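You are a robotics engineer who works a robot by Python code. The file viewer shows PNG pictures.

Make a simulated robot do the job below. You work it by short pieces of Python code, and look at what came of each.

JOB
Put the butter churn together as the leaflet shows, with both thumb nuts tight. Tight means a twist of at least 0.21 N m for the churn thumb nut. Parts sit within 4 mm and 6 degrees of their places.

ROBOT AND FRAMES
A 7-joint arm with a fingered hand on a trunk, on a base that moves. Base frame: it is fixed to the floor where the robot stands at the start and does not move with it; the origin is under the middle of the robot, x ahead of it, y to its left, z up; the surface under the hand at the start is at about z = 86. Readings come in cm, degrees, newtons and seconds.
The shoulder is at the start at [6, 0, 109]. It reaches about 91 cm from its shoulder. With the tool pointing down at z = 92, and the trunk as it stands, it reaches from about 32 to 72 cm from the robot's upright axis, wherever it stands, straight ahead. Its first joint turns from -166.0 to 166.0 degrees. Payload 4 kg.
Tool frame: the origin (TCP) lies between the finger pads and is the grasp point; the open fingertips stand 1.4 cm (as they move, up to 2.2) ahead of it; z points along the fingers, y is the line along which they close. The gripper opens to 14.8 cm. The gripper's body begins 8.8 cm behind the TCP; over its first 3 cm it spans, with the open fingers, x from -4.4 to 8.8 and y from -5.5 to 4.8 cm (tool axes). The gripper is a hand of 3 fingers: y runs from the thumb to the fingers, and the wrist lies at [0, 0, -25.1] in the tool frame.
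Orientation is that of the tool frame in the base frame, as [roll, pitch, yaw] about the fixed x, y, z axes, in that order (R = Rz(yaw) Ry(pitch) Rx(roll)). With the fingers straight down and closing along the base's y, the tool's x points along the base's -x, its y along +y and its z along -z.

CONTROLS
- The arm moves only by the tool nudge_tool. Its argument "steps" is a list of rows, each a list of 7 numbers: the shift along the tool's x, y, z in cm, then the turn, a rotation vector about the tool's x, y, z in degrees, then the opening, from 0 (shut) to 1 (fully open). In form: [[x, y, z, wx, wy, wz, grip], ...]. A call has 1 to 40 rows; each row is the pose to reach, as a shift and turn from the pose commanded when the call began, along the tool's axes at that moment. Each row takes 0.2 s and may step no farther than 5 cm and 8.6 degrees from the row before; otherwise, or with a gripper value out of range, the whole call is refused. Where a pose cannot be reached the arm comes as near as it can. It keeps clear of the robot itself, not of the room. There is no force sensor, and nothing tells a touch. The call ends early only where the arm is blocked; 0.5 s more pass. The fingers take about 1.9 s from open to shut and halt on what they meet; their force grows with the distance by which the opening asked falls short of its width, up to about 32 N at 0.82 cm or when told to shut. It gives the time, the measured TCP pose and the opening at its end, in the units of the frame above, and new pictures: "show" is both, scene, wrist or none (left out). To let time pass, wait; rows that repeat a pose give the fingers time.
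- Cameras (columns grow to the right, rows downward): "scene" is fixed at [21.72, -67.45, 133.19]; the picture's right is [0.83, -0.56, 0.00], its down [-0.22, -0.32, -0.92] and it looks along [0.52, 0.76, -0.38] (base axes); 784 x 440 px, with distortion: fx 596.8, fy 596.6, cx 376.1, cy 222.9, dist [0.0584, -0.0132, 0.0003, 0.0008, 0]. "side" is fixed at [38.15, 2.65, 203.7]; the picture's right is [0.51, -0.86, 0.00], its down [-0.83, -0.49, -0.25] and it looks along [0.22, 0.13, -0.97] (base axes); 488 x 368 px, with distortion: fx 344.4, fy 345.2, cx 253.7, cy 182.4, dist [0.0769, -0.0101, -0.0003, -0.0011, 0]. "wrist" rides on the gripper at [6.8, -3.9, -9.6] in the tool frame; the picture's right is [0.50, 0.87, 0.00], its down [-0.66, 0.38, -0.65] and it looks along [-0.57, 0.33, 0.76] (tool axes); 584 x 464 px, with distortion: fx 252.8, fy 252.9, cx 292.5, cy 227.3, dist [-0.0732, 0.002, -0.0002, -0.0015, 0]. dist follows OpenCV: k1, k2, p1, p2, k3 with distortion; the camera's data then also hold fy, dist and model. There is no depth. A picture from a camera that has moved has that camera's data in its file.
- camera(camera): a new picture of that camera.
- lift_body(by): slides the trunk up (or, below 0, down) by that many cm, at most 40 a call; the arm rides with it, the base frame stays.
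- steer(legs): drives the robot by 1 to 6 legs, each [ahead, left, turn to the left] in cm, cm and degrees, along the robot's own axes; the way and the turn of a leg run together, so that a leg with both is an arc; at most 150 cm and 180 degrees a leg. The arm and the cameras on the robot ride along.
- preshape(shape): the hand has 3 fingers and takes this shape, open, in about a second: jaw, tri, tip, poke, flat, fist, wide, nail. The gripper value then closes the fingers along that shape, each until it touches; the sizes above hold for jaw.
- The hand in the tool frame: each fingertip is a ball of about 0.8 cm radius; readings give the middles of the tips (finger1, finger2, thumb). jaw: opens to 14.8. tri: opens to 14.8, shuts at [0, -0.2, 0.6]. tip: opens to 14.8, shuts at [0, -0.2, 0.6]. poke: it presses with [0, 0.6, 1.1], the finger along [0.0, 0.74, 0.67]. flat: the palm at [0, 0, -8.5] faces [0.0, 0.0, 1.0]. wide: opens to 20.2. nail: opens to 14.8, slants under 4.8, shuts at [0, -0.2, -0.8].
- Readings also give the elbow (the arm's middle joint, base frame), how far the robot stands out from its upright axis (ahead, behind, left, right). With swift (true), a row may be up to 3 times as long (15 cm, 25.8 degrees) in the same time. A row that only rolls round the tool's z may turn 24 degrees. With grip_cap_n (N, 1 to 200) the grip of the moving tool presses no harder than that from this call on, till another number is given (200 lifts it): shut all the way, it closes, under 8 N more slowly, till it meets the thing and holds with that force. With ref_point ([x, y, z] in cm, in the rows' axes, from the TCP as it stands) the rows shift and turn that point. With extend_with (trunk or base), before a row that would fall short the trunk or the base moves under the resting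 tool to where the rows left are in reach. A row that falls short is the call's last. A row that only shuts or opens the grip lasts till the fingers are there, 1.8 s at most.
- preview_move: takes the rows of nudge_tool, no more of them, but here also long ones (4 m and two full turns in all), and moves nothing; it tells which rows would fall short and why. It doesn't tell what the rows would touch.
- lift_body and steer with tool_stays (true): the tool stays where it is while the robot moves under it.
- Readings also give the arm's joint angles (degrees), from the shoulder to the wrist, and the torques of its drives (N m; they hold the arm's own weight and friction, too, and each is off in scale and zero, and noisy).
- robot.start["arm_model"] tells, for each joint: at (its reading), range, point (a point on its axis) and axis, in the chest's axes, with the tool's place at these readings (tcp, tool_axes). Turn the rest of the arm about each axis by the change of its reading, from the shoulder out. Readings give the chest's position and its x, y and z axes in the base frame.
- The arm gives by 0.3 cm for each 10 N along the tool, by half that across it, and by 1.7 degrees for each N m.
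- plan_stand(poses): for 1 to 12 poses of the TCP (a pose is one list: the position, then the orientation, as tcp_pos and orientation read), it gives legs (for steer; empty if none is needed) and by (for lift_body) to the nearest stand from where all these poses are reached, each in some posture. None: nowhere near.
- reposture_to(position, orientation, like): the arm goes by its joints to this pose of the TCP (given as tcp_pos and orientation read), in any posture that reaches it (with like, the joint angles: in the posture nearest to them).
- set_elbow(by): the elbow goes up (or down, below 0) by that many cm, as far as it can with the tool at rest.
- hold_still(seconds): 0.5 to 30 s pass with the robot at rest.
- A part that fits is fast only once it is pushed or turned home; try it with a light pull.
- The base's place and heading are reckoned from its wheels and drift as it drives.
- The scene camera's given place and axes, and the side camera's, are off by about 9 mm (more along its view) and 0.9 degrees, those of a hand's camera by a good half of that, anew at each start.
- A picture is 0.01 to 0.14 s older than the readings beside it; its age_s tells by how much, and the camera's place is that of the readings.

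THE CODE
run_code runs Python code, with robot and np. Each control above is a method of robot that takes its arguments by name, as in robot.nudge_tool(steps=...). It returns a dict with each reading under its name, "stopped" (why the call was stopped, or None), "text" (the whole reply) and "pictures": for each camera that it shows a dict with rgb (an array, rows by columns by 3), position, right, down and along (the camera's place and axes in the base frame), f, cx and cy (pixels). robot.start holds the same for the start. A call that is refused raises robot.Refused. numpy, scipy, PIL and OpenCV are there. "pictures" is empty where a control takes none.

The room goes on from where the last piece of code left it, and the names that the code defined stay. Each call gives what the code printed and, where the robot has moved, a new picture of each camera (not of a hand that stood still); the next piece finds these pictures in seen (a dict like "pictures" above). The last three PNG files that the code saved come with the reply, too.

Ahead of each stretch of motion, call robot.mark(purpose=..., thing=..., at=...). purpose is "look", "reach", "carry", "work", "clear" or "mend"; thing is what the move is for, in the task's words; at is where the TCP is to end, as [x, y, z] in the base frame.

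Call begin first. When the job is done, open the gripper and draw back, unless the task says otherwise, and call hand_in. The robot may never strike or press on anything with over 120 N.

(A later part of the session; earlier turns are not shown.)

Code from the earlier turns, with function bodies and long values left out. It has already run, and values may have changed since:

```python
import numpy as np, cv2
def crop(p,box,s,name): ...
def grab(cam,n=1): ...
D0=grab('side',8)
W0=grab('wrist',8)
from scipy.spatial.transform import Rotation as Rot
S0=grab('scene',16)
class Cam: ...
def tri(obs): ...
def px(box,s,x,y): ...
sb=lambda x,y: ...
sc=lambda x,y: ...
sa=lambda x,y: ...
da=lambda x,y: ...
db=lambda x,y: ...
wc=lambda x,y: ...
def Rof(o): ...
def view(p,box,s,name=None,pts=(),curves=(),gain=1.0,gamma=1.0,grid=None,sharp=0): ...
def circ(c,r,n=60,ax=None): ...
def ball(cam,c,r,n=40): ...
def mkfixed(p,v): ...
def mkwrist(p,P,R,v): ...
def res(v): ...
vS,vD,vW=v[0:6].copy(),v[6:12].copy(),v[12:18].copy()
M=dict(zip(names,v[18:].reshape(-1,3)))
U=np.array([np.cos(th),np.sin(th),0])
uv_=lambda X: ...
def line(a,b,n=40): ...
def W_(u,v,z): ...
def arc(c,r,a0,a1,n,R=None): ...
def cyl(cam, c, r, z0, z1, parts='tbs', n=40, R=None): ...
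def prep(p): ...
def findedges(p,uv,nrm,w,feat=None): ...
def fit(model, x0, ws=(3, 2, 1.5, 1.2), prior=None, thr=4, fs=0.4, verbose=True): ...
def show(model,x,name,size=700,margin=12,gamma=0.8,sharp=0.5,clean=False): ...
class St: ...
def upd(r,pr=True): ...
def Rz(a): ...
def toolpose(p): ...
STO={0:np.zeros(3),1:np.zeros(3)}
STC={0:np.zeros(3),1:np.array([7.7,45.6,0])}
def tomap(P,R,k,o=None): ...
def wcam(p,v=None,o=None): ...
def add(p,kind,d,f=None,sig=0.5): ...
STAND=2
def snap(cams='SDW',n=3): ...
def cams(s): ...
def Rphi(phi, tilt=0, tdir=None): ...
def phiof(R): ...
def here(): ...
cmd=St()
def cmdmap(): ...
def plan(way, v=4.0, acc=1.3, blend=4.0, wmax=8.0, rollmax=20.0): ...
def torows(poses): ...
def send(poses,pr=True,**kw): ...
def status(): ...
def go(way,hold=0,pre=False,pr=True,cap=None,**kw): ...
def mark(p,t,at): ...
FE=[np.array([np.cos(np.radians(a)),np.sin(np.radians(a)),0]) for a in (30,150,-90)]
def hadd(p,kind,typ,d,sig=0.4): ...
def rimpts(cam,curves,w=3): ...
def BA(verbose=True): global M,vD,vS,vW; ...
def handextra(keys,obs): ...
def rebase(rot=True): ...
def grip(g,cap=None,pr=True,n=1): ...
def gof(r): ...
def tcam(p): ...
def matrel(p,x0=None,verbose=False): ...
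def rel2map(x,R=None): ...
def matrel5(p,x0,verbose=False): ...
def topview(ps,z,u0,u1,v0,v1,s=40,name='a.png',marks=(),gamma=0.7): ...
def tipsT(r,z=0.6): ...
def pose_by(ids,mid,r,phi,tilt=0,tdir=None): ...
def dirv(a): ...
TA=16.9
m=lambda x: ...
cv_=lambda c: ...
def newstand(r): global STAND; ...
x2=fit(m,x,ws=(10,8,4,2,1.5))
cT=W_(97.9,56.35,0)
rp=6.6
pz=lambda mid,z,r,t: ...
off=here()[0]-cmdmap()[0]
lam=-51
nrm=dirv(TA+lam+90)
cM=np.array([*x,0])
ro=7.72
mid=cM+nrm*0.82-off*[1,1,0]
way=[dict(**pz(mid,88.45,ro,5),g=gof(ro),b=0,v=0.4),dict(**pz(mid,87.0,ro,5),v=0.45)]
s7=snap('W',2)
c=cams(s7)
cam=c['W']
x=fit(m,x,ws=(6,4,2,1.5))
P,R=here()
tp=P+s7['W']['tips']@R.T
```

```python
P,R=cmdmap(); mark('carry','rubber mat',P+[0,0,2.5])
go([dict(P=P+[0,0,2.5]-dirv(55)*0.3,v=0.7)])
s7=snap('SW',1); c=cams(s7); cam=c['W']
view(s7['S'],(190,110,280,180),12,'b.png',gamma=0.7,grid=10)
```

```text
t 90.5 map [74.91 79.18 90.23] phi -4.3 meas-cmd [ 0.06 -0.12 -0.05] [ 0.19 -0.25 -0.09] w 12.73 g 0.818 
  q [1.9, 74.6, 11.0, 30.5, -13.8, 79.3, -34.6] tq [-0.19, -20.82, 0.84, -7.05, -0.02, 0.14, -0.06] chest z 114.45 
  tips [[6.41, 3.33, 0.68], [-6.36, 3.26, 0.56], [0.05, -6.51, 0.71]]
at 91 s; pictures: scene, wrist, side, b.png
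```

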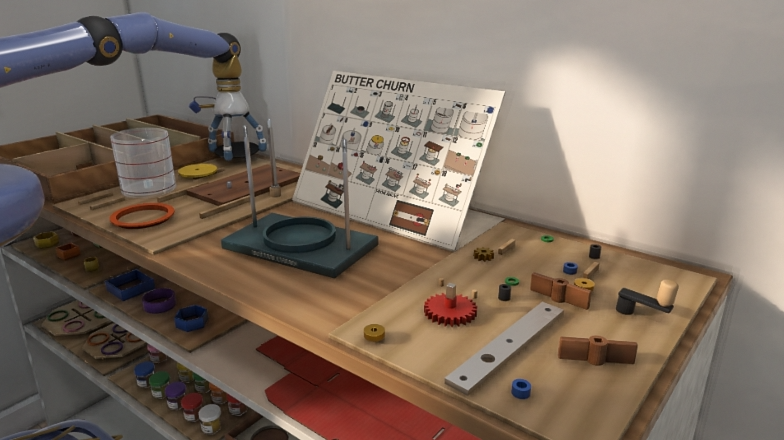

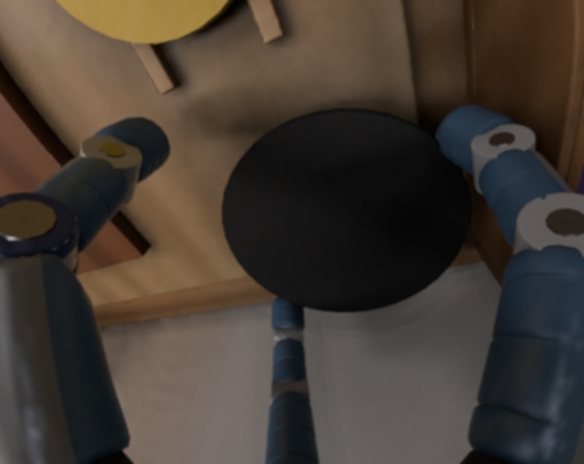

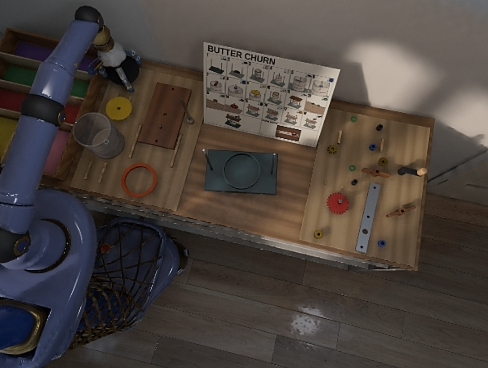

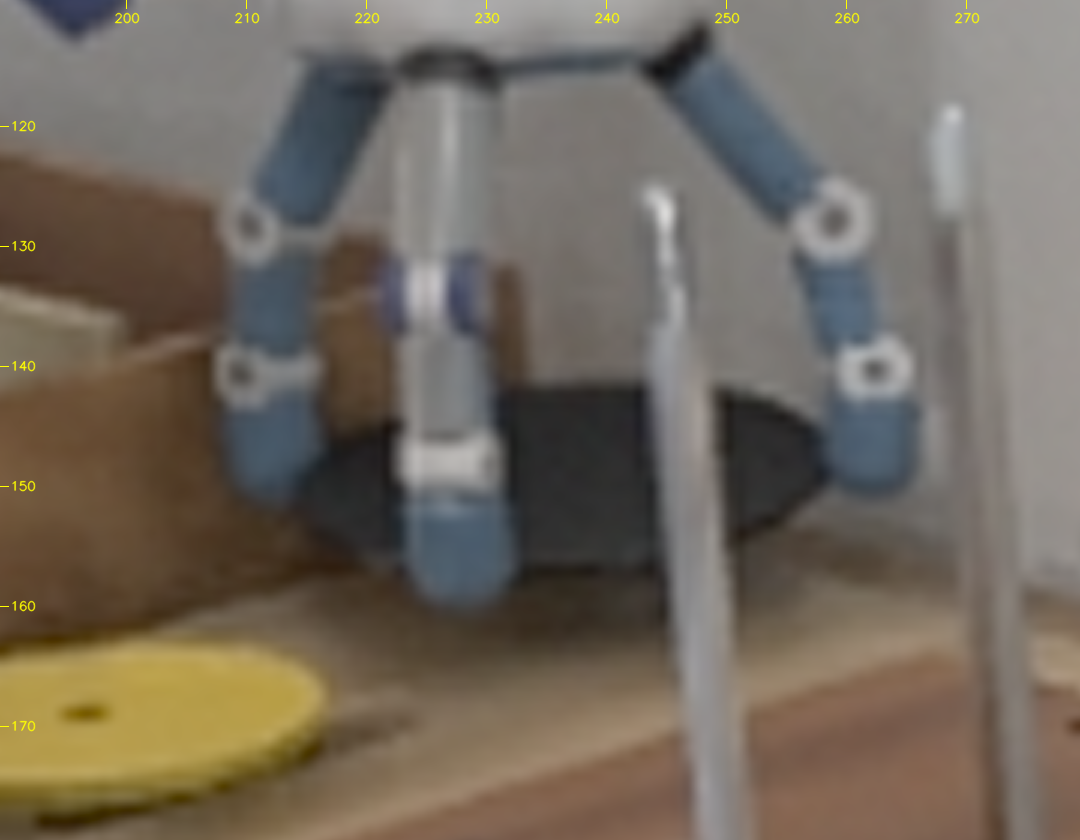

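```python
def matpose(s_,x0):
    p=s_['W']; cam=wcam(p); g=prep(p); P,R=tomap(p['P2'],p['R2'],p['stand'])
    p['mask']=cv2.dilate(((g[...,2]-g[...,0])>10).astype(np.uint8),np.ones((9,9)))>0
    def mm(x):
        Rm=Rot.from_rotvec(np.radians([x[3],x[4],0])).as_matrix()
        return [(cam,k) for k in cyl(cam,x[:3],5.78,-0.18,0.18,'Tb',200,Rm)]
    x=fit(mm,x0,ws=(8,5,3,2,1.5)); p.pop('mask'); show(mm,x,'a.png',800,gamma=0.5)
    return (x[:3]-P)@R, Rot.from_rotvec(np.radians([x[3],x[4],0])).as_matrix()[:,2]@R
mT,nT=matpose(s7,[76.3,81.3,89.3,0,0]); print(mT,nT)
P,R=cmdmap()
way=[dict(P=P+[0,0,6]-U*3.5,b=5),dict(P=W_(80,45,110.5),b=6),dict(P=W_(68,37,111.5))]
go(way,pre=True,v=3.2,acc=0.8)
```

```text
fit [76.195 81.201 89.289  3.561 -2.286] sd [0.005 0.007 0.011 0.114 0.13 ] med 0.19 n 165 / 200
[-0.015  2.481  0.749] [-0.002 -0.156 -0.988]
16 every row is in reach
fingertips at the last pose, as now bent (base frame): [[51.1, 62.8, 110.5], [61.8, 55.7, 110.6], [51.0, 51.1, 111.4]]
at 93 s; pictures: scene, wrist, side, a.png
```

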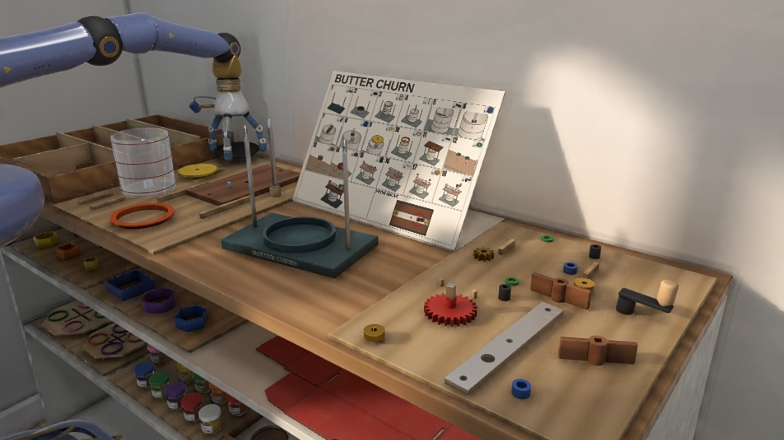

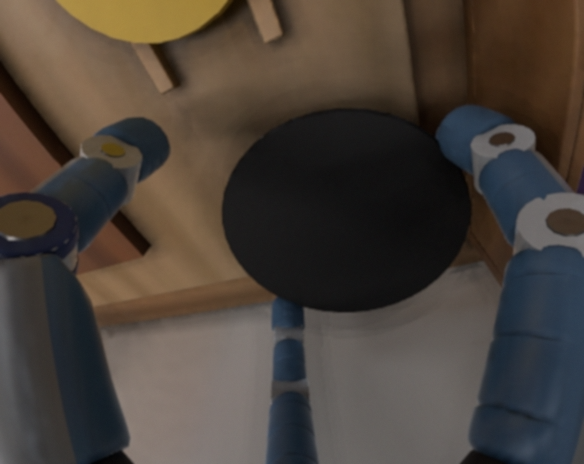

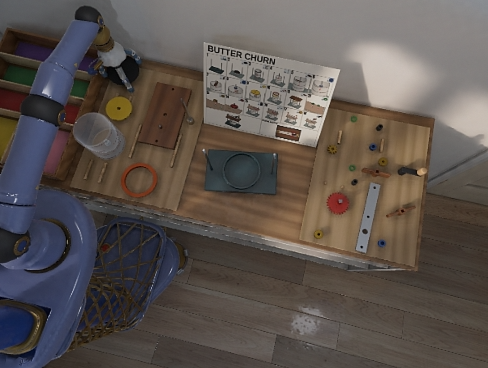

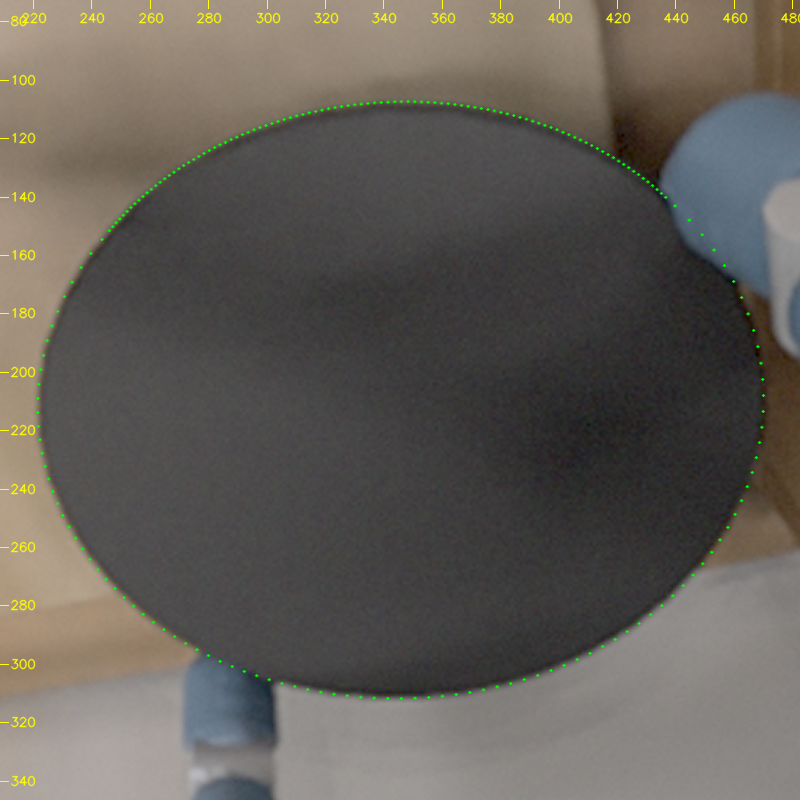

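```python
mark('carry','rubber mat',W_(68,13,111.5))
go(way,v=3.2,acc=0.8)
r=upd(robot.steer(legs=[[-0.6,-24.5,0]])); newstand(r)
s7=snap('SDW',1); rebase(); c=cams(s7); P,R=here(); print(P)
n_=R@nT; mT,nT=matpose(s7,[*(P+R@mT),np.degrees(-n_[1]),np.degrees(n_[0])]); print(mT,nT)
```

```text
t 97.2 map [ 54.25  55.12 111.54] phi -4.2 meas-cmd [-0.06 -0.05  0.04] [0.14 0.03 0.01] w 12.73 g 0.818 
  q [29.8, 13.2, 8.7, 100.9, -6.6, 68.6, -57.9] tq [-0.72, -10.42, 0.22, -6.93, -0.15, 0.09, 0.02] chest z 114.45 
  tips [[6.41, 3.33, 0.68], [-6.36, 3.26, 0.56], [0.05, -6.51, 0.71]]
t 101.1 tcp [61.17, 32.88, 111.44] [-175.0, -0.2, 146.2] w 12.73 stop None 
  q [29.7, 13.4, 8.7, 100.8, -6.7, 68.8, -57.8] tq [-0.34, -11.27, 0.22, -6.47, -0.19, -0.01, 0.01] base [14.31, 36.96, 16.9] chest [14.49, 36.84, 114.23]
[ 60.566  31.442 111.358]
fit [ 61.929  33.449 110.311   9.096  -5.546] sd [0.005 0.01  0.01  0.154 0.141] med 0.16 n 128 / 200
[-0.01   2.509  0.827] [-0.004 -0.271 -0.962]
at 102 s; pictures: scene, wrist, side, a.png
```

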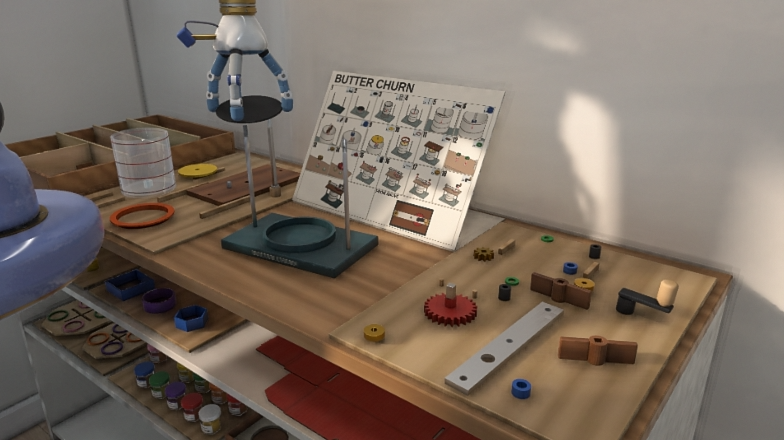

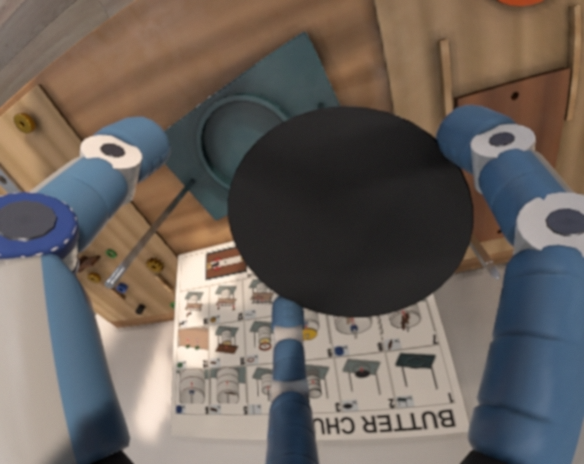

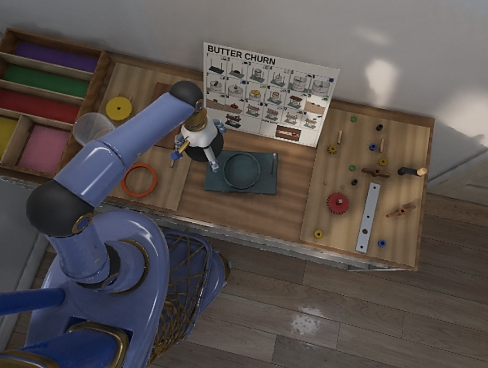

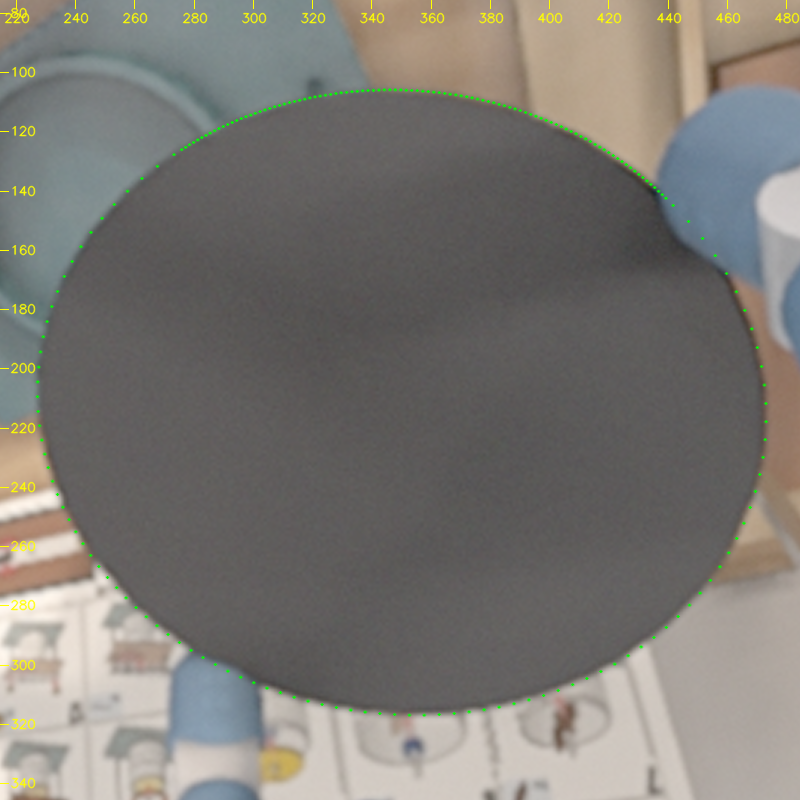

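```python
def sphmask(cam,pts,rad,mask):
    for X,r_ in zip(pts,np.broadcast_to(rad,len(pts))):
        if (X-cam.pos)@cam.R[2]<r_+0.7: continue
        d=np.linalg.norm(X-cam.pos); q=cam.proj(circ(X-(X-cam.pos)*(r_/d)**2,r_*np.sqrt(max(1-(r_/d)**2,0.01)),20,X-cam.pos))
        if np.abs(q).max()<1500: cv2.fillConvexPoly(mask,cv2.convexHull(q.round().astype(np.int32)),1)
def fingerpts(tips):
    o=[]
    for i,t in enumerate(tips):
        r=t[:2]@FE[i][:2]; e=FE[i]
        dk=np.interp(r,[0.8,2.5,4.6,6,7.57,8.2],[2.6,4.2,6.1,7.0,7.6,7.74]); dz=np.interp(r,[0.8,4.6,6,7.57],[-0.8,-1.0,-1.3,-1.55])+(t[2]-0.6)
        mk=np.interp(r,[0.8,4.6,6,7.57,8.2],[4.8,6.5,6.9,6.9,6.57])
        J=[e*3.7+[0,0,-8.7],e*mk+[0,0,-4.5],e*dk+[0,0,dz],t]
        for a,b in zip(J[:-1],J[1:]): o+=list(np.linspace(a,b,7))
    return np.array(o)
def setmask(cam,held=None,rad=1.3):
    p=cam.p; mk=np.zeros(p['rgb'].shape[:2],np.uint8); P,R=tomap(p['P2'],p['R2'],p['stand'])
    fixed=p['rgb'].shape[1]!=584
    sphmask(cam,P+fingerpts(p['tips'])@R.T,rad+0.2*fixed,mk)
    if fixed:
        sphmask(cam,P+np.array([[0,0,-z] for z in range(11,28,2)])@R.T,5.6,mk); sphmask(cam,P+np.array([[7.5,-4.3,-10.5]])@R.T,2.6,mk)
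    if held is not None:
        for H in held: cv2.fillConvexPoly(mk,cv2.convexHull(cam.proj(H).round().astype(np.int32)),1)
        mk=cv2.dilate(mk,np.ones((5,5)))
    p['mask']=mk>0
CD=dict(hl=12.17,hw=7.3,zt=88.17,zb=86.15,ri=5.98,ro=6.45,zs=89.55,pp=10.5,pr=0.4,pz=107.9)
def churn(cam,c,a,D=None,parts='bsp'):
    D=CD if D is None else D; Q=Rz(a); c=np.array([c[0],c[1],0]); L=lambda x,y,z:c+Q@np.array([x,y,z]); o=[]
    d=(cam.pos-c)@Q; hl,hw=D['hl'],D['hw']
    if 'b' in parts:
        for (x0,y0,x1,y1,vis) in [(-hl,-hw,hl,-hw,d[1]<-hw),(hl,-hw,hl,hw,d[0]>hl),(hl,hw,-hl,hw,d[1]>hw),(-hl,hw,-hl,-hw,d[0]<-hl)]:
            z=D['zb'] if vis else D['zt']; o.append(line(L(x0,y0,z),L(x1,y1,z),30)[1:-1])
    if 's' in parts: o+=cyl(cam,c,D['ri'],D['zt'],D['zs'],'t',50)+cyl(cam,c,D['ro'],D['zt'],D['zs'],'t',50)
    if 'p' in parts:
        for s_ in(-1,1):
            for k in cyl(cam,L(s_*D['pp'],0,0),D['pr'],D.get('p0',D['zt']),D['pz']+1,'s',100): o.append(k)
    return o
CH=(M['postL_b']+M['postR_b'])/2; d_=M['postR_b']-M['postL_b']; CA=np.degrees(np.arctan2(d_[1],d_[0])); print(CH,CA)
cS,cD,cW=mkfixed(S0,vS),mkfixed(D0,vD),wcam(W0); setmask(cW); setmask(cD)
cam=c['W']; P,R=here(); setmask(cam,[circ(P+R@mT,5.9,40,R@nT)])
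m=lambda x:[(cam,k) for k in churn(cam,x[:2],x[2])]
xl=fit(m,[*CH[:2],CA],ws=(10,7,4,2,1.5))
keys=list(CD)
def mall(x):
    D=dict(CD); D.update(zip(keys,x[6:]))
    return [(cc,k) for cc in (cS,cD,cW) for k in churn(cc,x[:2],x[2],D)]+[(cam,k) for k in churn(cam,x[3:5],x[5],D)]
xa=fit(mall,[*CH[:2],CA,*xl,*CD.values()],ws=(2,1.5,1.2),prior=[1,1,1,1,1,1]+[0.3]*9+[0.001])
print(dict(zip(keys,np.round(xa[6:],2)))); show(mall,xa,'a.png',640)
```

```text
[65.337 24.192 88.05 ] -63.81772616379247
fit [ 65.173  23.676 -62.988] sd [0.012 0.015 0.08 ] med 0.31 n 138 / 292
fit [ 65.276  24.087 -63.322  65.25   23.636 -63.335  12.37    7.436  87.934  86.239   5.987   6.518  89.455  10.4     0.364 107.9  ] sd [0.013 0.017 0.088 0.013 0.012 0.076 0.014 0.018 0.022 0.019 0.011 0.013 0.017 0.013 0.007 0.001] med 0.2 n 860 / 1168
{'hl': np.float64(12.37), 'hw': np.float64(7.44), 'zt': np.float64(87.93), 'zb': np.float64(86.24), 'ri': np.float64(5.99), 'ro': np.float64(6.52), 'zs': np.float64(89.46), 'pp': np.float64(10.4), 'pr': np.float64(0.36), 'pz': np.float64(107.9)}
at 102 s; pictures: a.png
```

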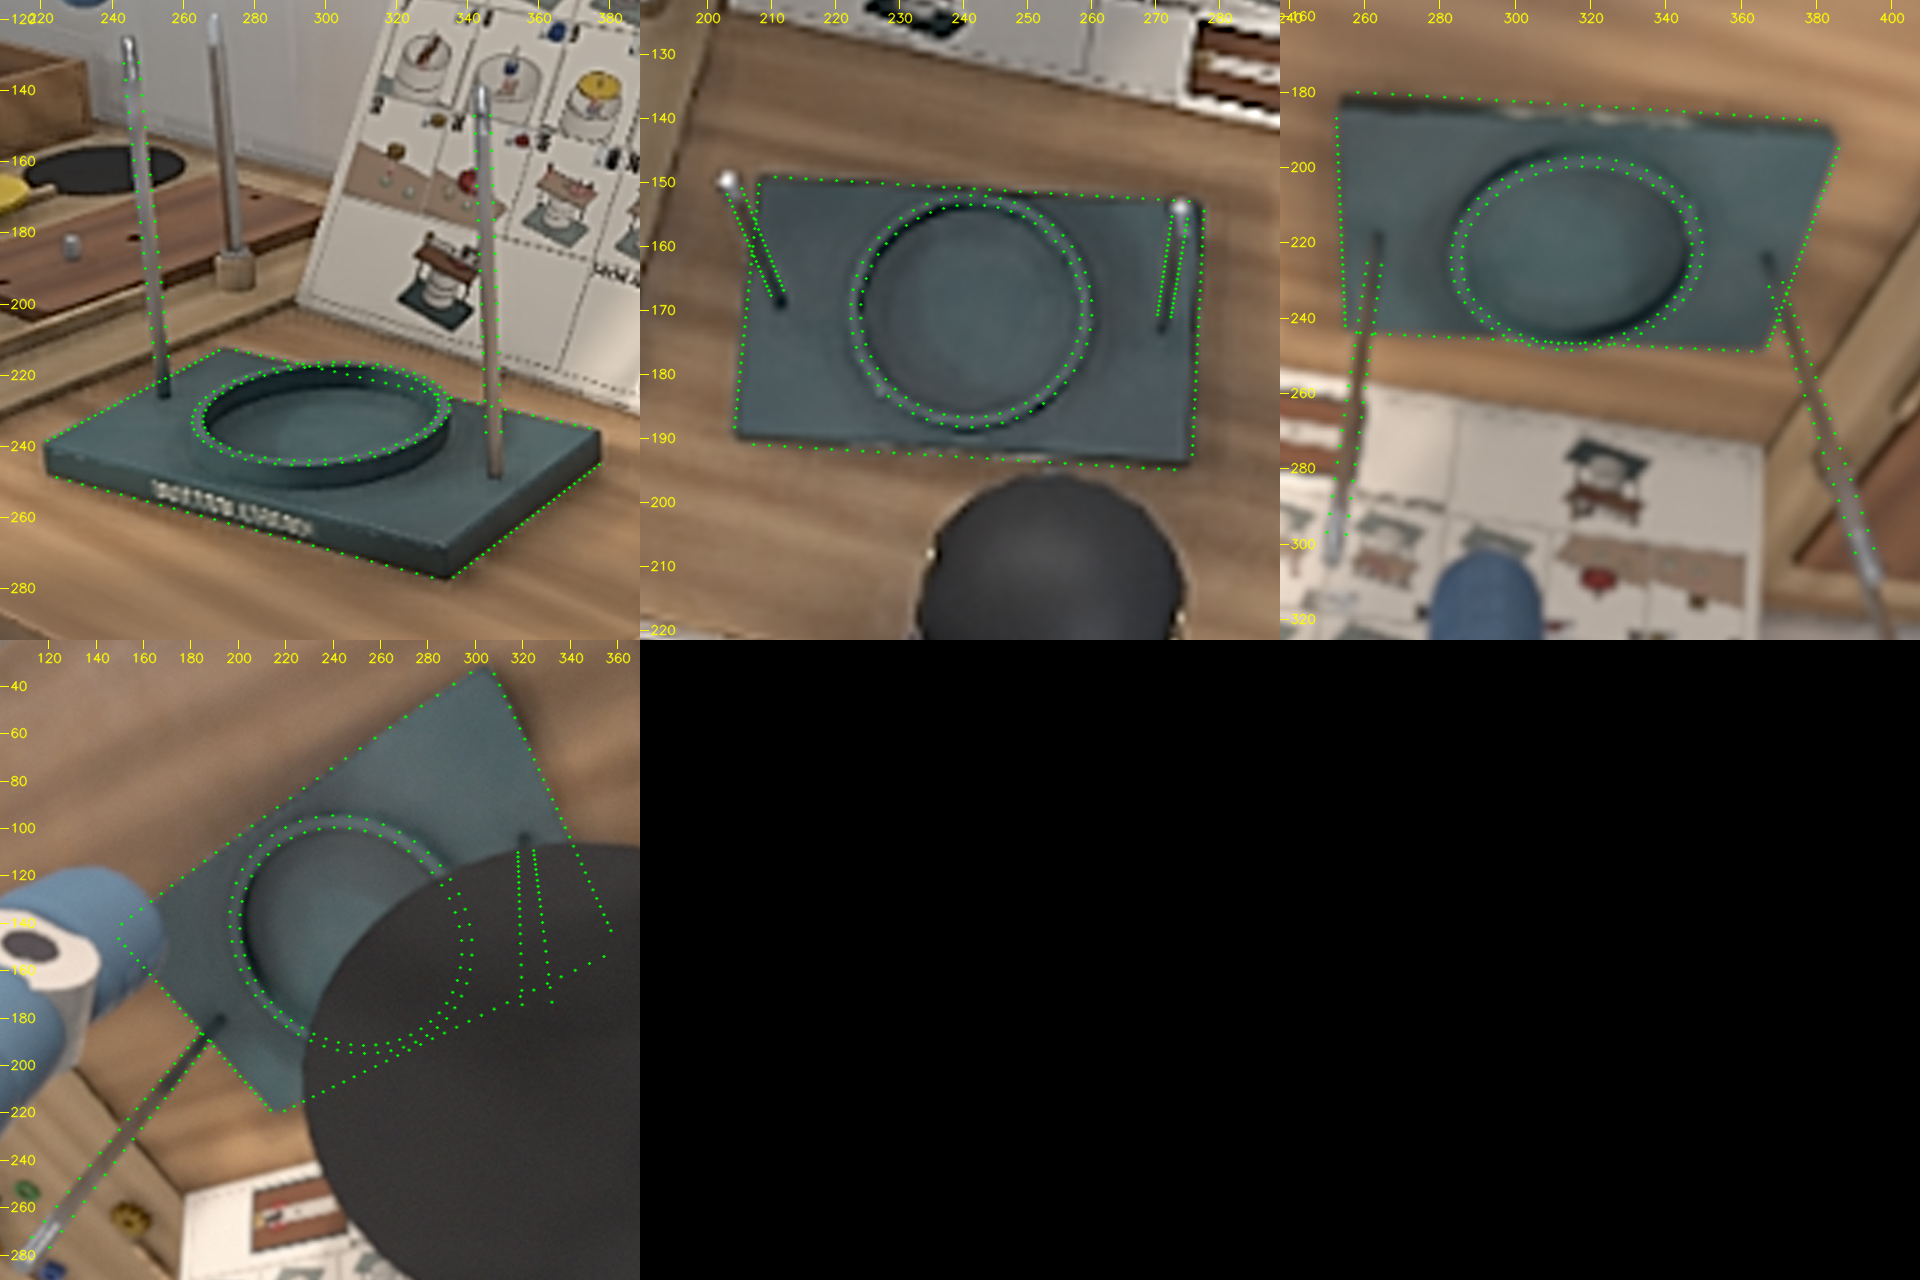

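```python
CD.update(dict(zip(keys,xa[6:]))); CH=np.array([xa[0],xa[1],0]); CA=xa[2]
def fixstand(xl):
    # xl: churn pose as seen with the present stand offset
    o=STO[STAND]; da=CA-xl[2]; Q=Rz(da)
    b=STC[STAND]+[o[0],o[1],0]; b2=CH+Q@(b-np.array([xl[0],xl[1],0]))
    STO[STAND]=np.array([*(b2-STC[STAND])[:2],o[2]+da]); print('stand',STAND,STO[STAND])
fixstand(xa[3:6])
P,R=cmdmap(); near=dirv(236)
tgt=lambda z:CH+near*0.15+[0,0,z]-R@mT
mark('carry','rubber mat',tgt(90.1))
go([dict(P=tgt(110.8),b=2.5),dict(P=tgt(93.3))],v=3.2,acc=0.9)
s7=snap('SW',1); c=cams(s7); P,R=here()
n_=R@nT; mT,nT=matpose(s7,[*(P+R@mT),np.degrees(-n_[1]),np.degrees(n_[0])]); print(mT,nT)
cam=c['W']; setmask(cam,[circ(P+R@mT,5.9,40,R@nT)])
m=lambda x:[(cam,k) for k in churn(cam,x[:2],x[2])]
xl=fit(m,[*CH[:2],CA],ws=(6,4,2,1.5)); show(m,xl,'b.png',900)
print('mat - seat',(P+R@mT)[:2]-xl[:2])
cs=c['S']; view(s7['S'],(240,170,360,270),10,'c.png',curves=[cs.proj(circ(P+R@mT,5.78,60,R@nT))],gamma=0.7)
```

```text
stand 4 [-0.418 -0.795 -0.274]
t 105.4 map [63.84 21.82 94.39] phi -4.2 meas-cmd [ 0.02 -0.14  0.04] [ 0.06 -0.11 -0.04] w 12.73 g 0.818 
  q [36.4, 34.9, 3.2, 100.8, -9.1, 46.4, -66.6] tq [-0.12, -15.48, 0.32, -5.28, -0.06, -0.04, -0.05] chest z 114.23 
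  tips [[6.41, 3.33, 0.68], [-6.36, 3.26, 0.56], [0.05, -6.51, 0.71]]
fit [65.158 23.736 93.244 13.192 -8.783] sd [0.004 0.01  0.01  0.197 0.15 ] med 0.15 n 143 / 200
[0.017 2.53  0.897] [ 0.001 -0.356 -0.935]
fit [ 65.271  23.828 -63.397] sd [0.007 0.01  0.056] med 0.21 n 93 / 292
mat - seat [-0.113 -0.092]
at 106 s; pictures: scene, wrist, side, a.png, b.png, c.png
```

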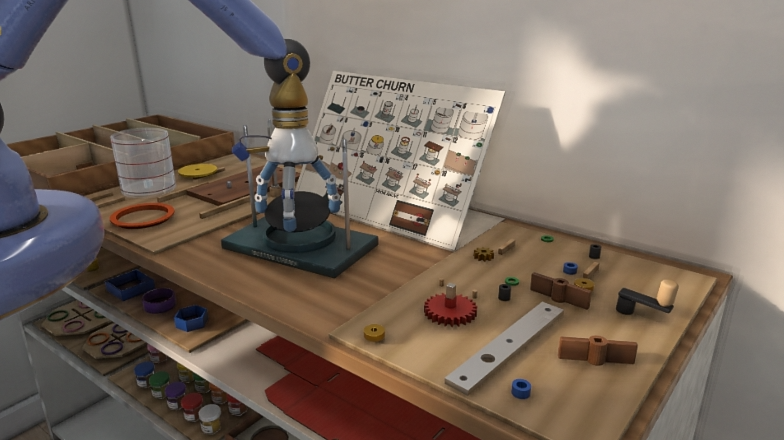

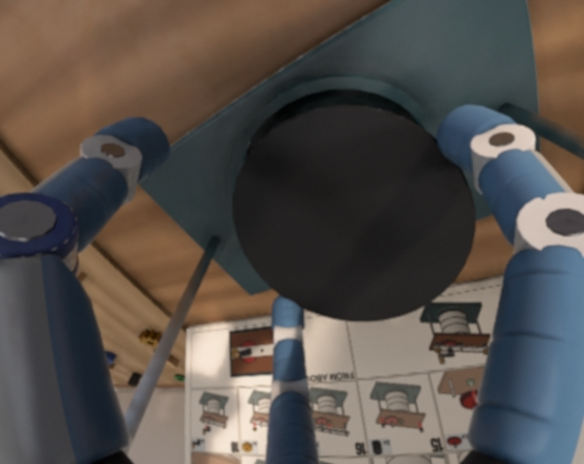

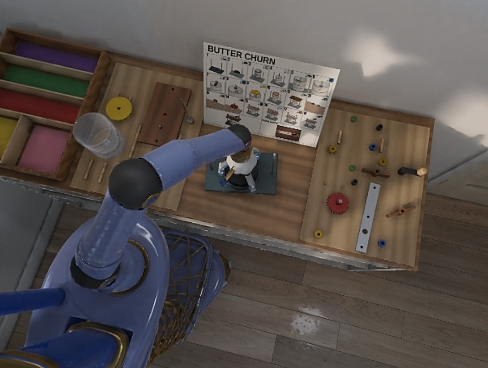

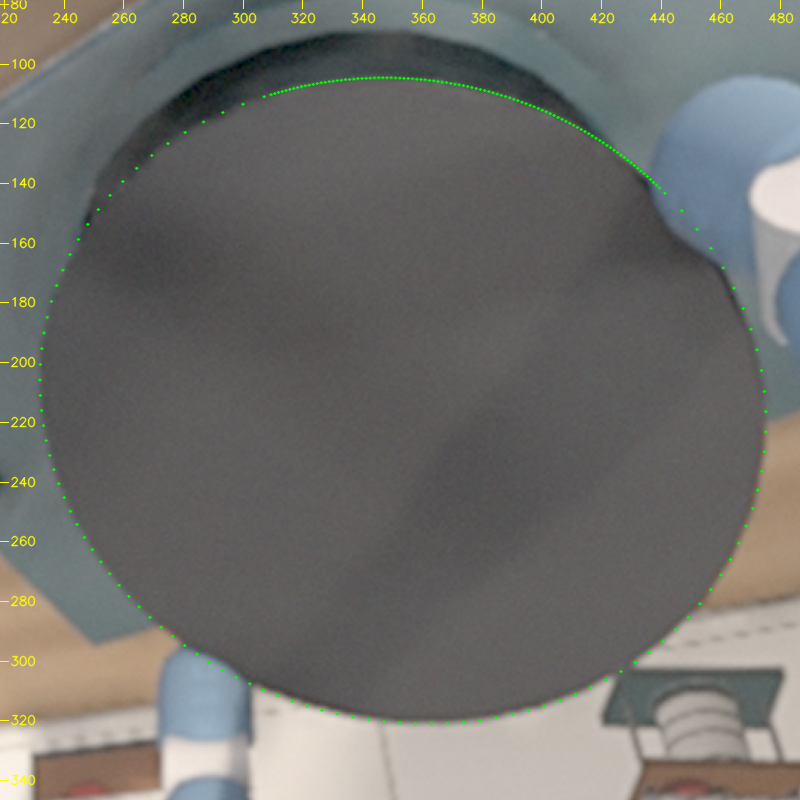

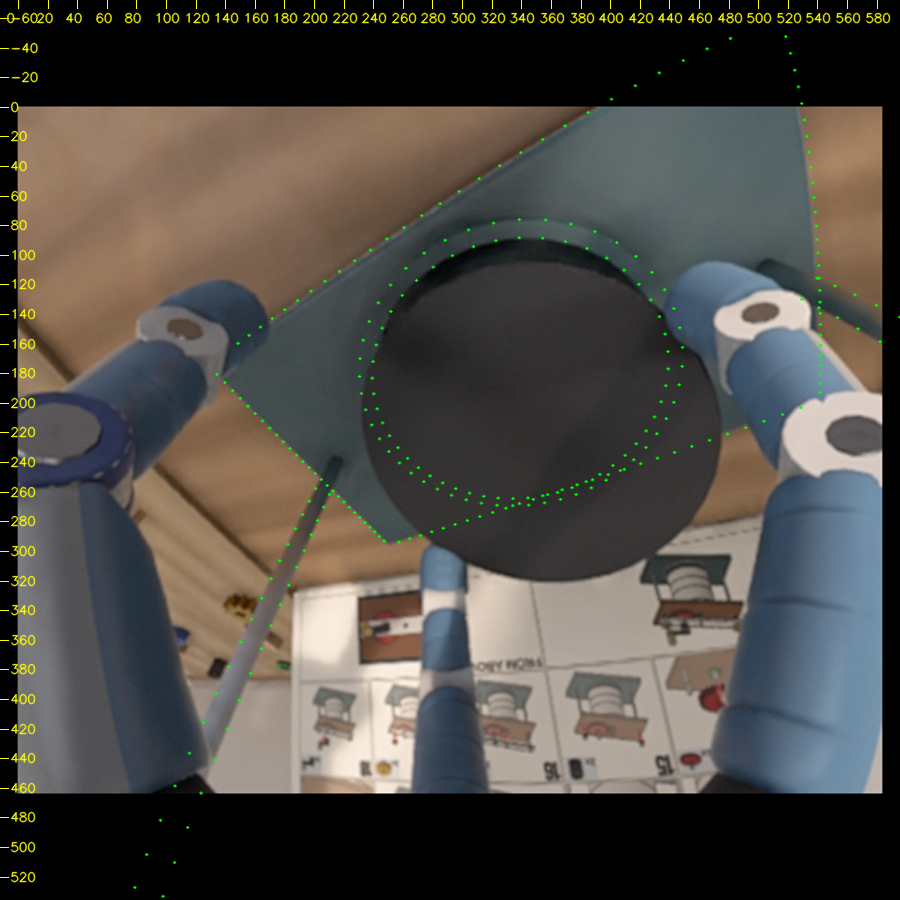

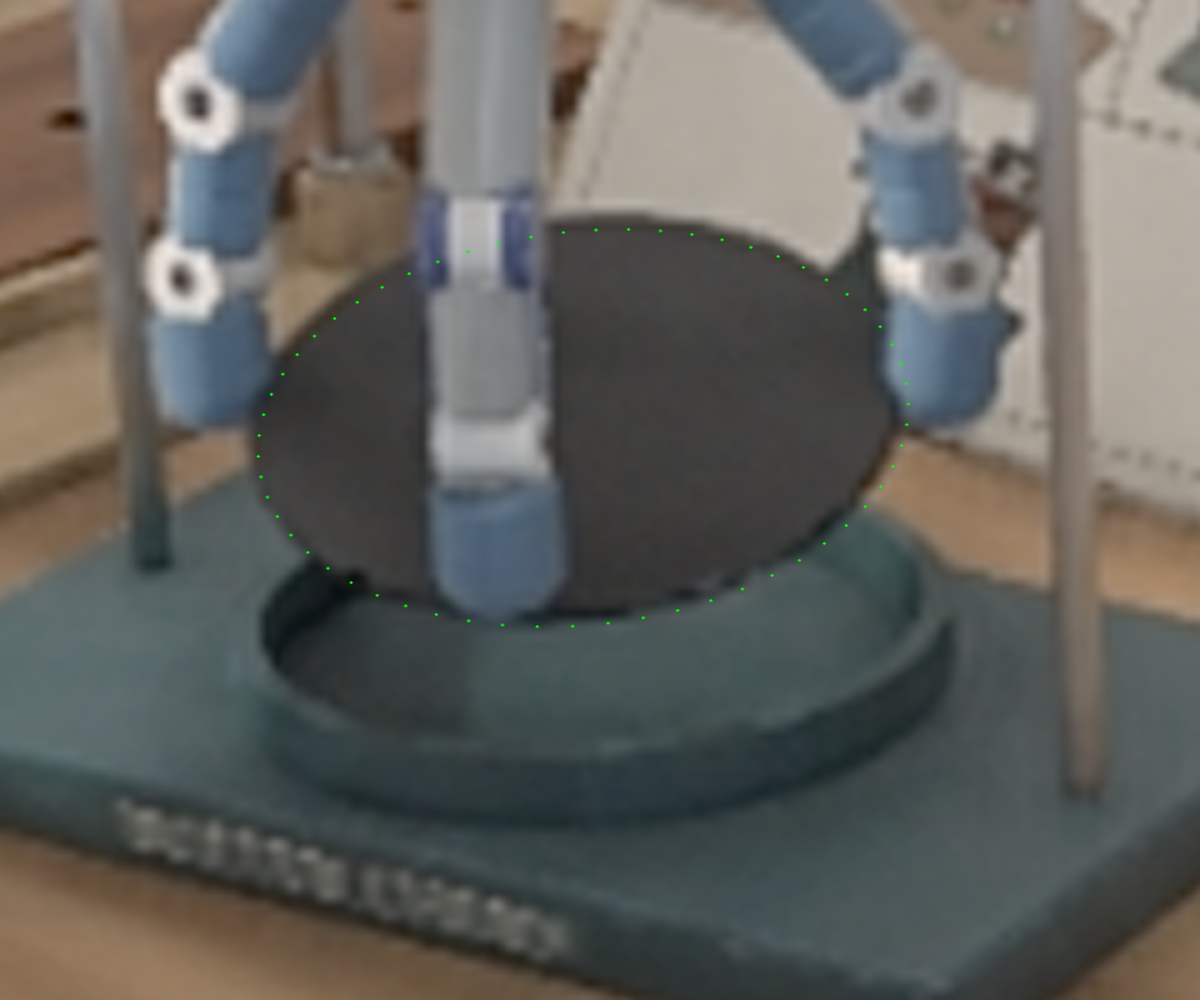

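```python
P,R=cmdmap(); d=np.array([0.02,-0.02,90.17-93.244])
mark('carry','rubber mat',P+d)
go([dict(P=P+d,v=1.0)])
mark('clear','rubber mat',P+d+[0,0,4])
P,R=cmdmap(); send([(P,R,gof(7.8))],False,grip_cap_n=200)
go([dict(P=P+[0,0,4.0],v=2)])
s7=snap('SW',2); c=cams(s7)
view(s7['S'],(240,170,360,270),10,'c.png',gamma=0.7)
```

```text
t 107.7 map [63.94 21.99 91.34] phi -4.2 meas-cmd [0.09 0.05 0.07] [ 0.06 -0.11 -0.04] w 12.73 g 0.818 
  q [36.0, 38.3, 2.8, 101.2, -9.6, 42.6, -65.8] tq [-0.18, -15.79, 0.36, -5.03, -0.07, -0.02, -0.01] chest z 114.23 
  tips [[6.41, 3.33, 0.68], [-6.36, 3.26, 0.56], [0.05, -6.51, 0.71]]
code15:41: RuntimeWarning: divide by zero encountered in divide
  T=np.r_[0,np.cumsum(ds/((vm[1:]+vm[:-1])/2))]; n=max(1,int(np.ceil(T[-1]-1e-6)))
Traceback (most recent call last):
  File "code56", line 7, in <module>
    go([dict(P=P+[0,0,4.0],v=2)])
    ~~^^^^^^^^^^^^^^^^^^^^^^^^^^^
  File "code15", line 63, in go
    poses=plan(way,**kw); poses+=[poses[-1]]*hold
  File "code15", line 41, in plan
    T=np.r_[0,np.cumsum(ds/((vm[1:]+vm[:-1])/2))]; n=max(1,int(np.ceil(T[-1]-1e-6)))
                                                           ~~~^^^^^^^^^^^^^^^^^^^^^
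OverflowError: cannot convert float infinity to integer
at 109 s; pictures: scene, wrist, side
```

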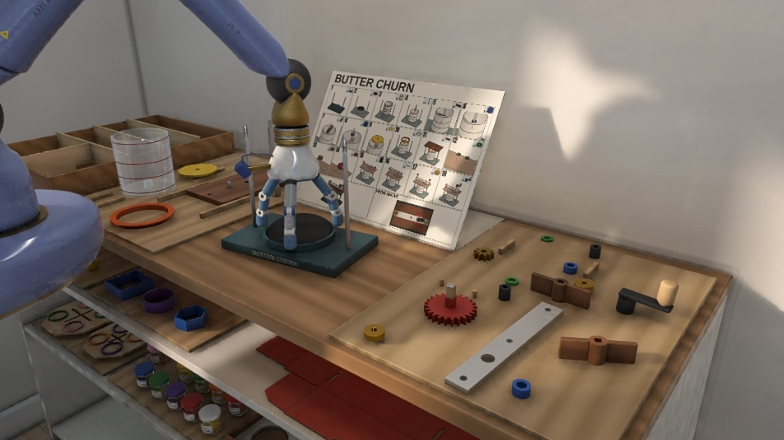

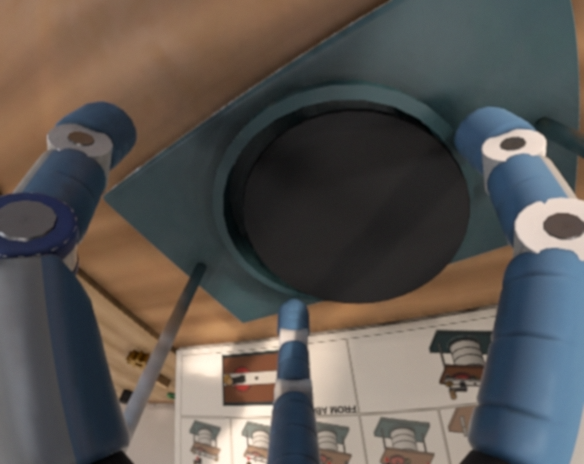

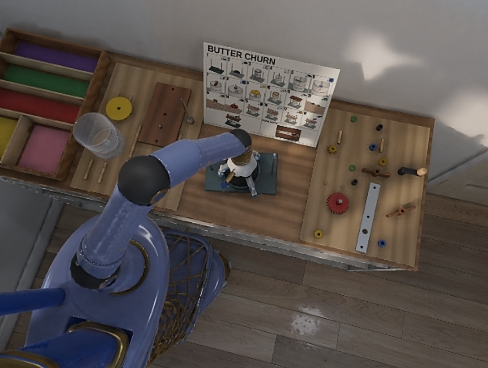

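```python
_plan=plan
def plan(way,**kw):
    way=[{k:(float(a) if k=='v' else a) for k,a in w.items()} for w in way]; kw={k:float(a) for k,a in kw.items()}
    return _plan(way,**kw)
s7=snap('SW',2); c=cams(s7); P,R=here(); cam=c['W']; status()
mT,nT=matpose(s7,[65.5,24.4,89.0,7,-5]); mc=P+R@mT; mn=R@nT
setmask(cam,[circ(mc,5.9,40,mn)])
m=lambda x:[(cam,k) for k in churn(cam,x[:2],x[2])]
xl=fit(m,[*CH[:2],CA],ws=(6,4,2,1.5)); show(m,xl,'b.png',900)
print('mat - seat',mc[:2]-xl[:2],mc,mn)
view(s7['S'],(240,190,360,270),12,'c.png',gamma=0.6)
```

```text
t 108.9 map [63.95 21.99 91.31] phi -4.2 meas-cmd [0.1  0.05 0.04] [ 0.06 -0.11 -0.04] w 14.05 g 0.946 
  q [36.0, 38.3, 2.8, 101.2, -9.6, 42.5, -65.8] tq [-0.18, -15.15, 0.26, -5.13, -0.07, 0.02, -0.02] chest z 114.23 
  tips [[6.88, 4.06, 0.61], [-6.79, 4.0, 0.57], [-0.06, -7.84, 0.56]]
fit [61.456 26.282 95.223 -6.218 12.431] sd [ 6.123  3.498 11.966 17.051 36.031] med 0.0 n 4 / 200
fit [ 65.122  24.077 -63.401] sd [0.036 0.017 0.187] med 0.2 n 46 / 292
mat - seat [-3.666  2.204] [61.456 26.282 95.223] [0.215 0.107 0.971]
at 109 s; pictures: a.png, b.png, c.png
```

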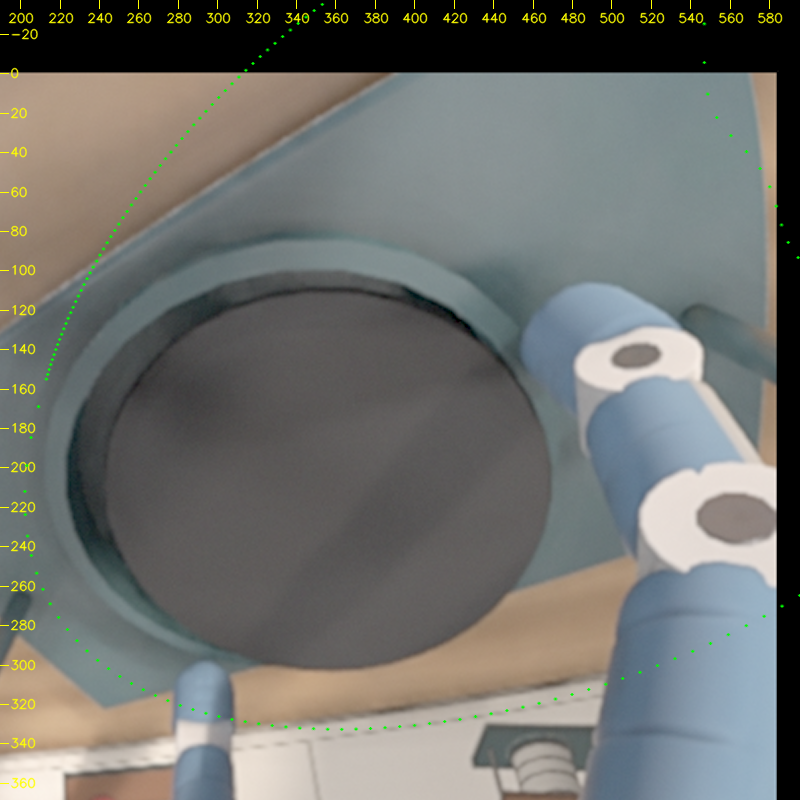

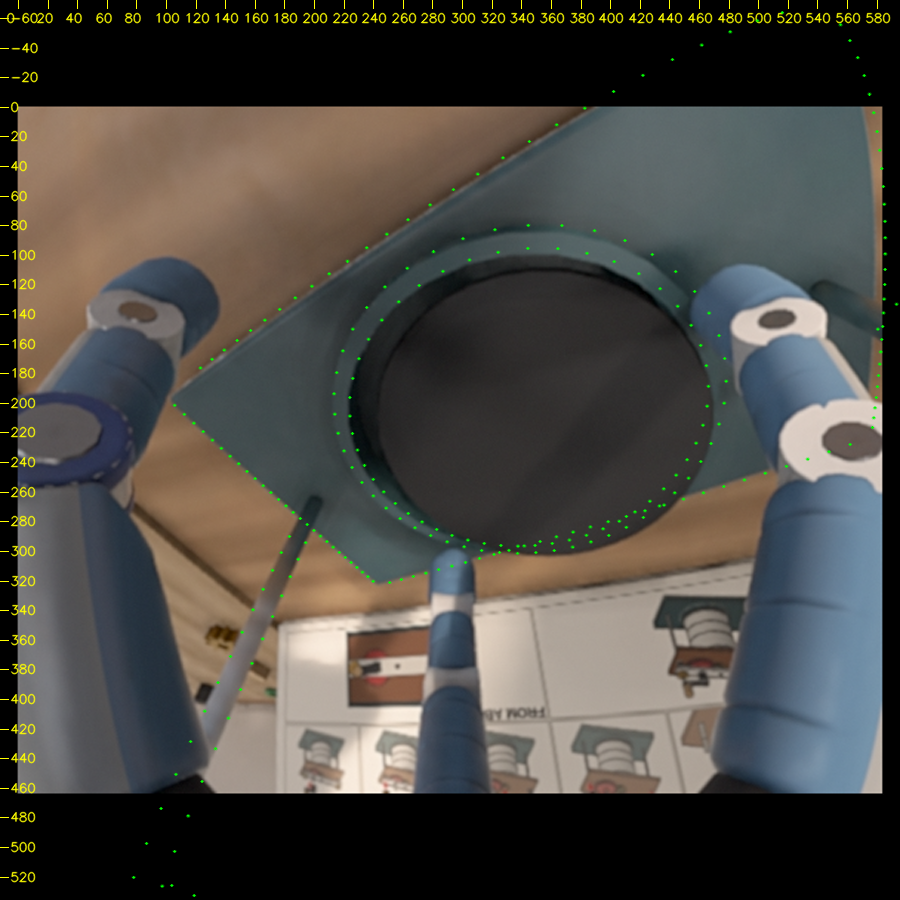

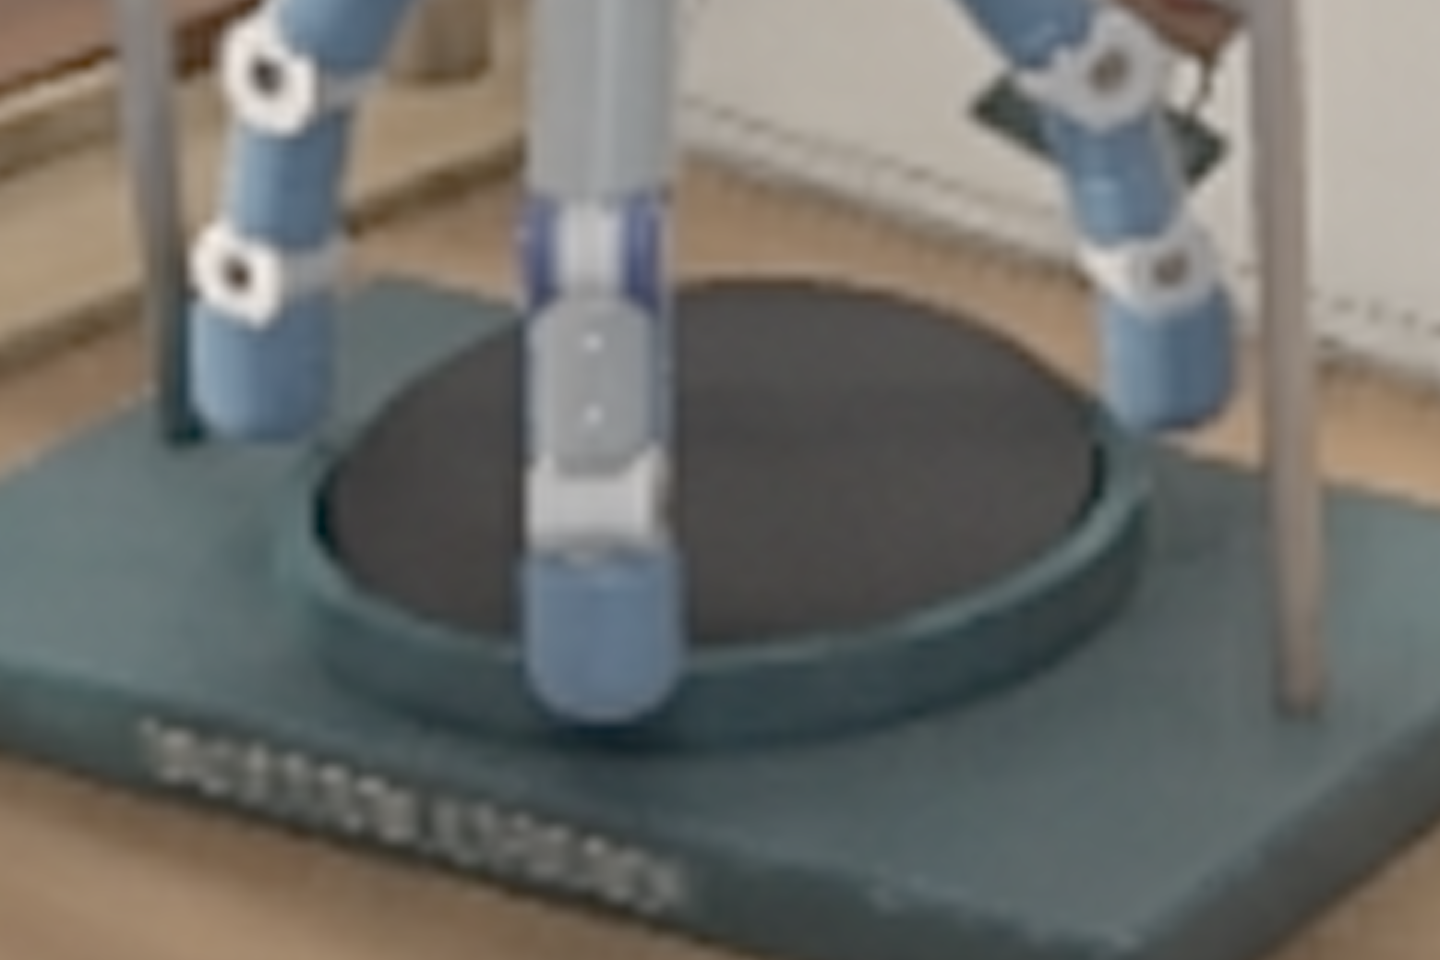

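```python
setmask(cam,rad=1.1)
def mm(x):
    Rm=Rot.from_rotvec(np.radians([x[3],x[4],0])).as_matrix()
    return [(cam,k) for k in cyl(cam,x[:3],5.78,-0.18,0.18,'Tb',200,Rm)]
x=fit(mm,[65.6,24.5,89.3,10,-7],ws=(8,5,3,2,1.5),thr=2); show(mm,x,'a.png',800,gamma=0.5)
mc=x[:3]; mn=Rot.from_rotvec(np.radians([x[3],x[4],0])).as_matrix()[:,2]
setmask(cam,[circ(mc,5.9,40,mn)])
xl=fit(m,[*CH[:2],CA],ws=(6,4,2,1.5),thr=2); show(m,xl,'b.png',900)
print('mat - seat',mc[:2]-xl[:2],mc,mn)
```

```text
fit [65.584 24.598 89.092  5.618 -5.262] sd [0.007 0.011 0.017 0.227 0.215] med 0.26 n 154 / 200
fit [ 65.237  24.018 -63.451] sd [0.006 0.008 0.052] med 0.33 n 108 / 292
mat - seat [0.346 0.58 ] [65.584 24.598 89.092] [-0.092 -0.098  0.991]
at 109 s; pictures: a.png, b.png
```

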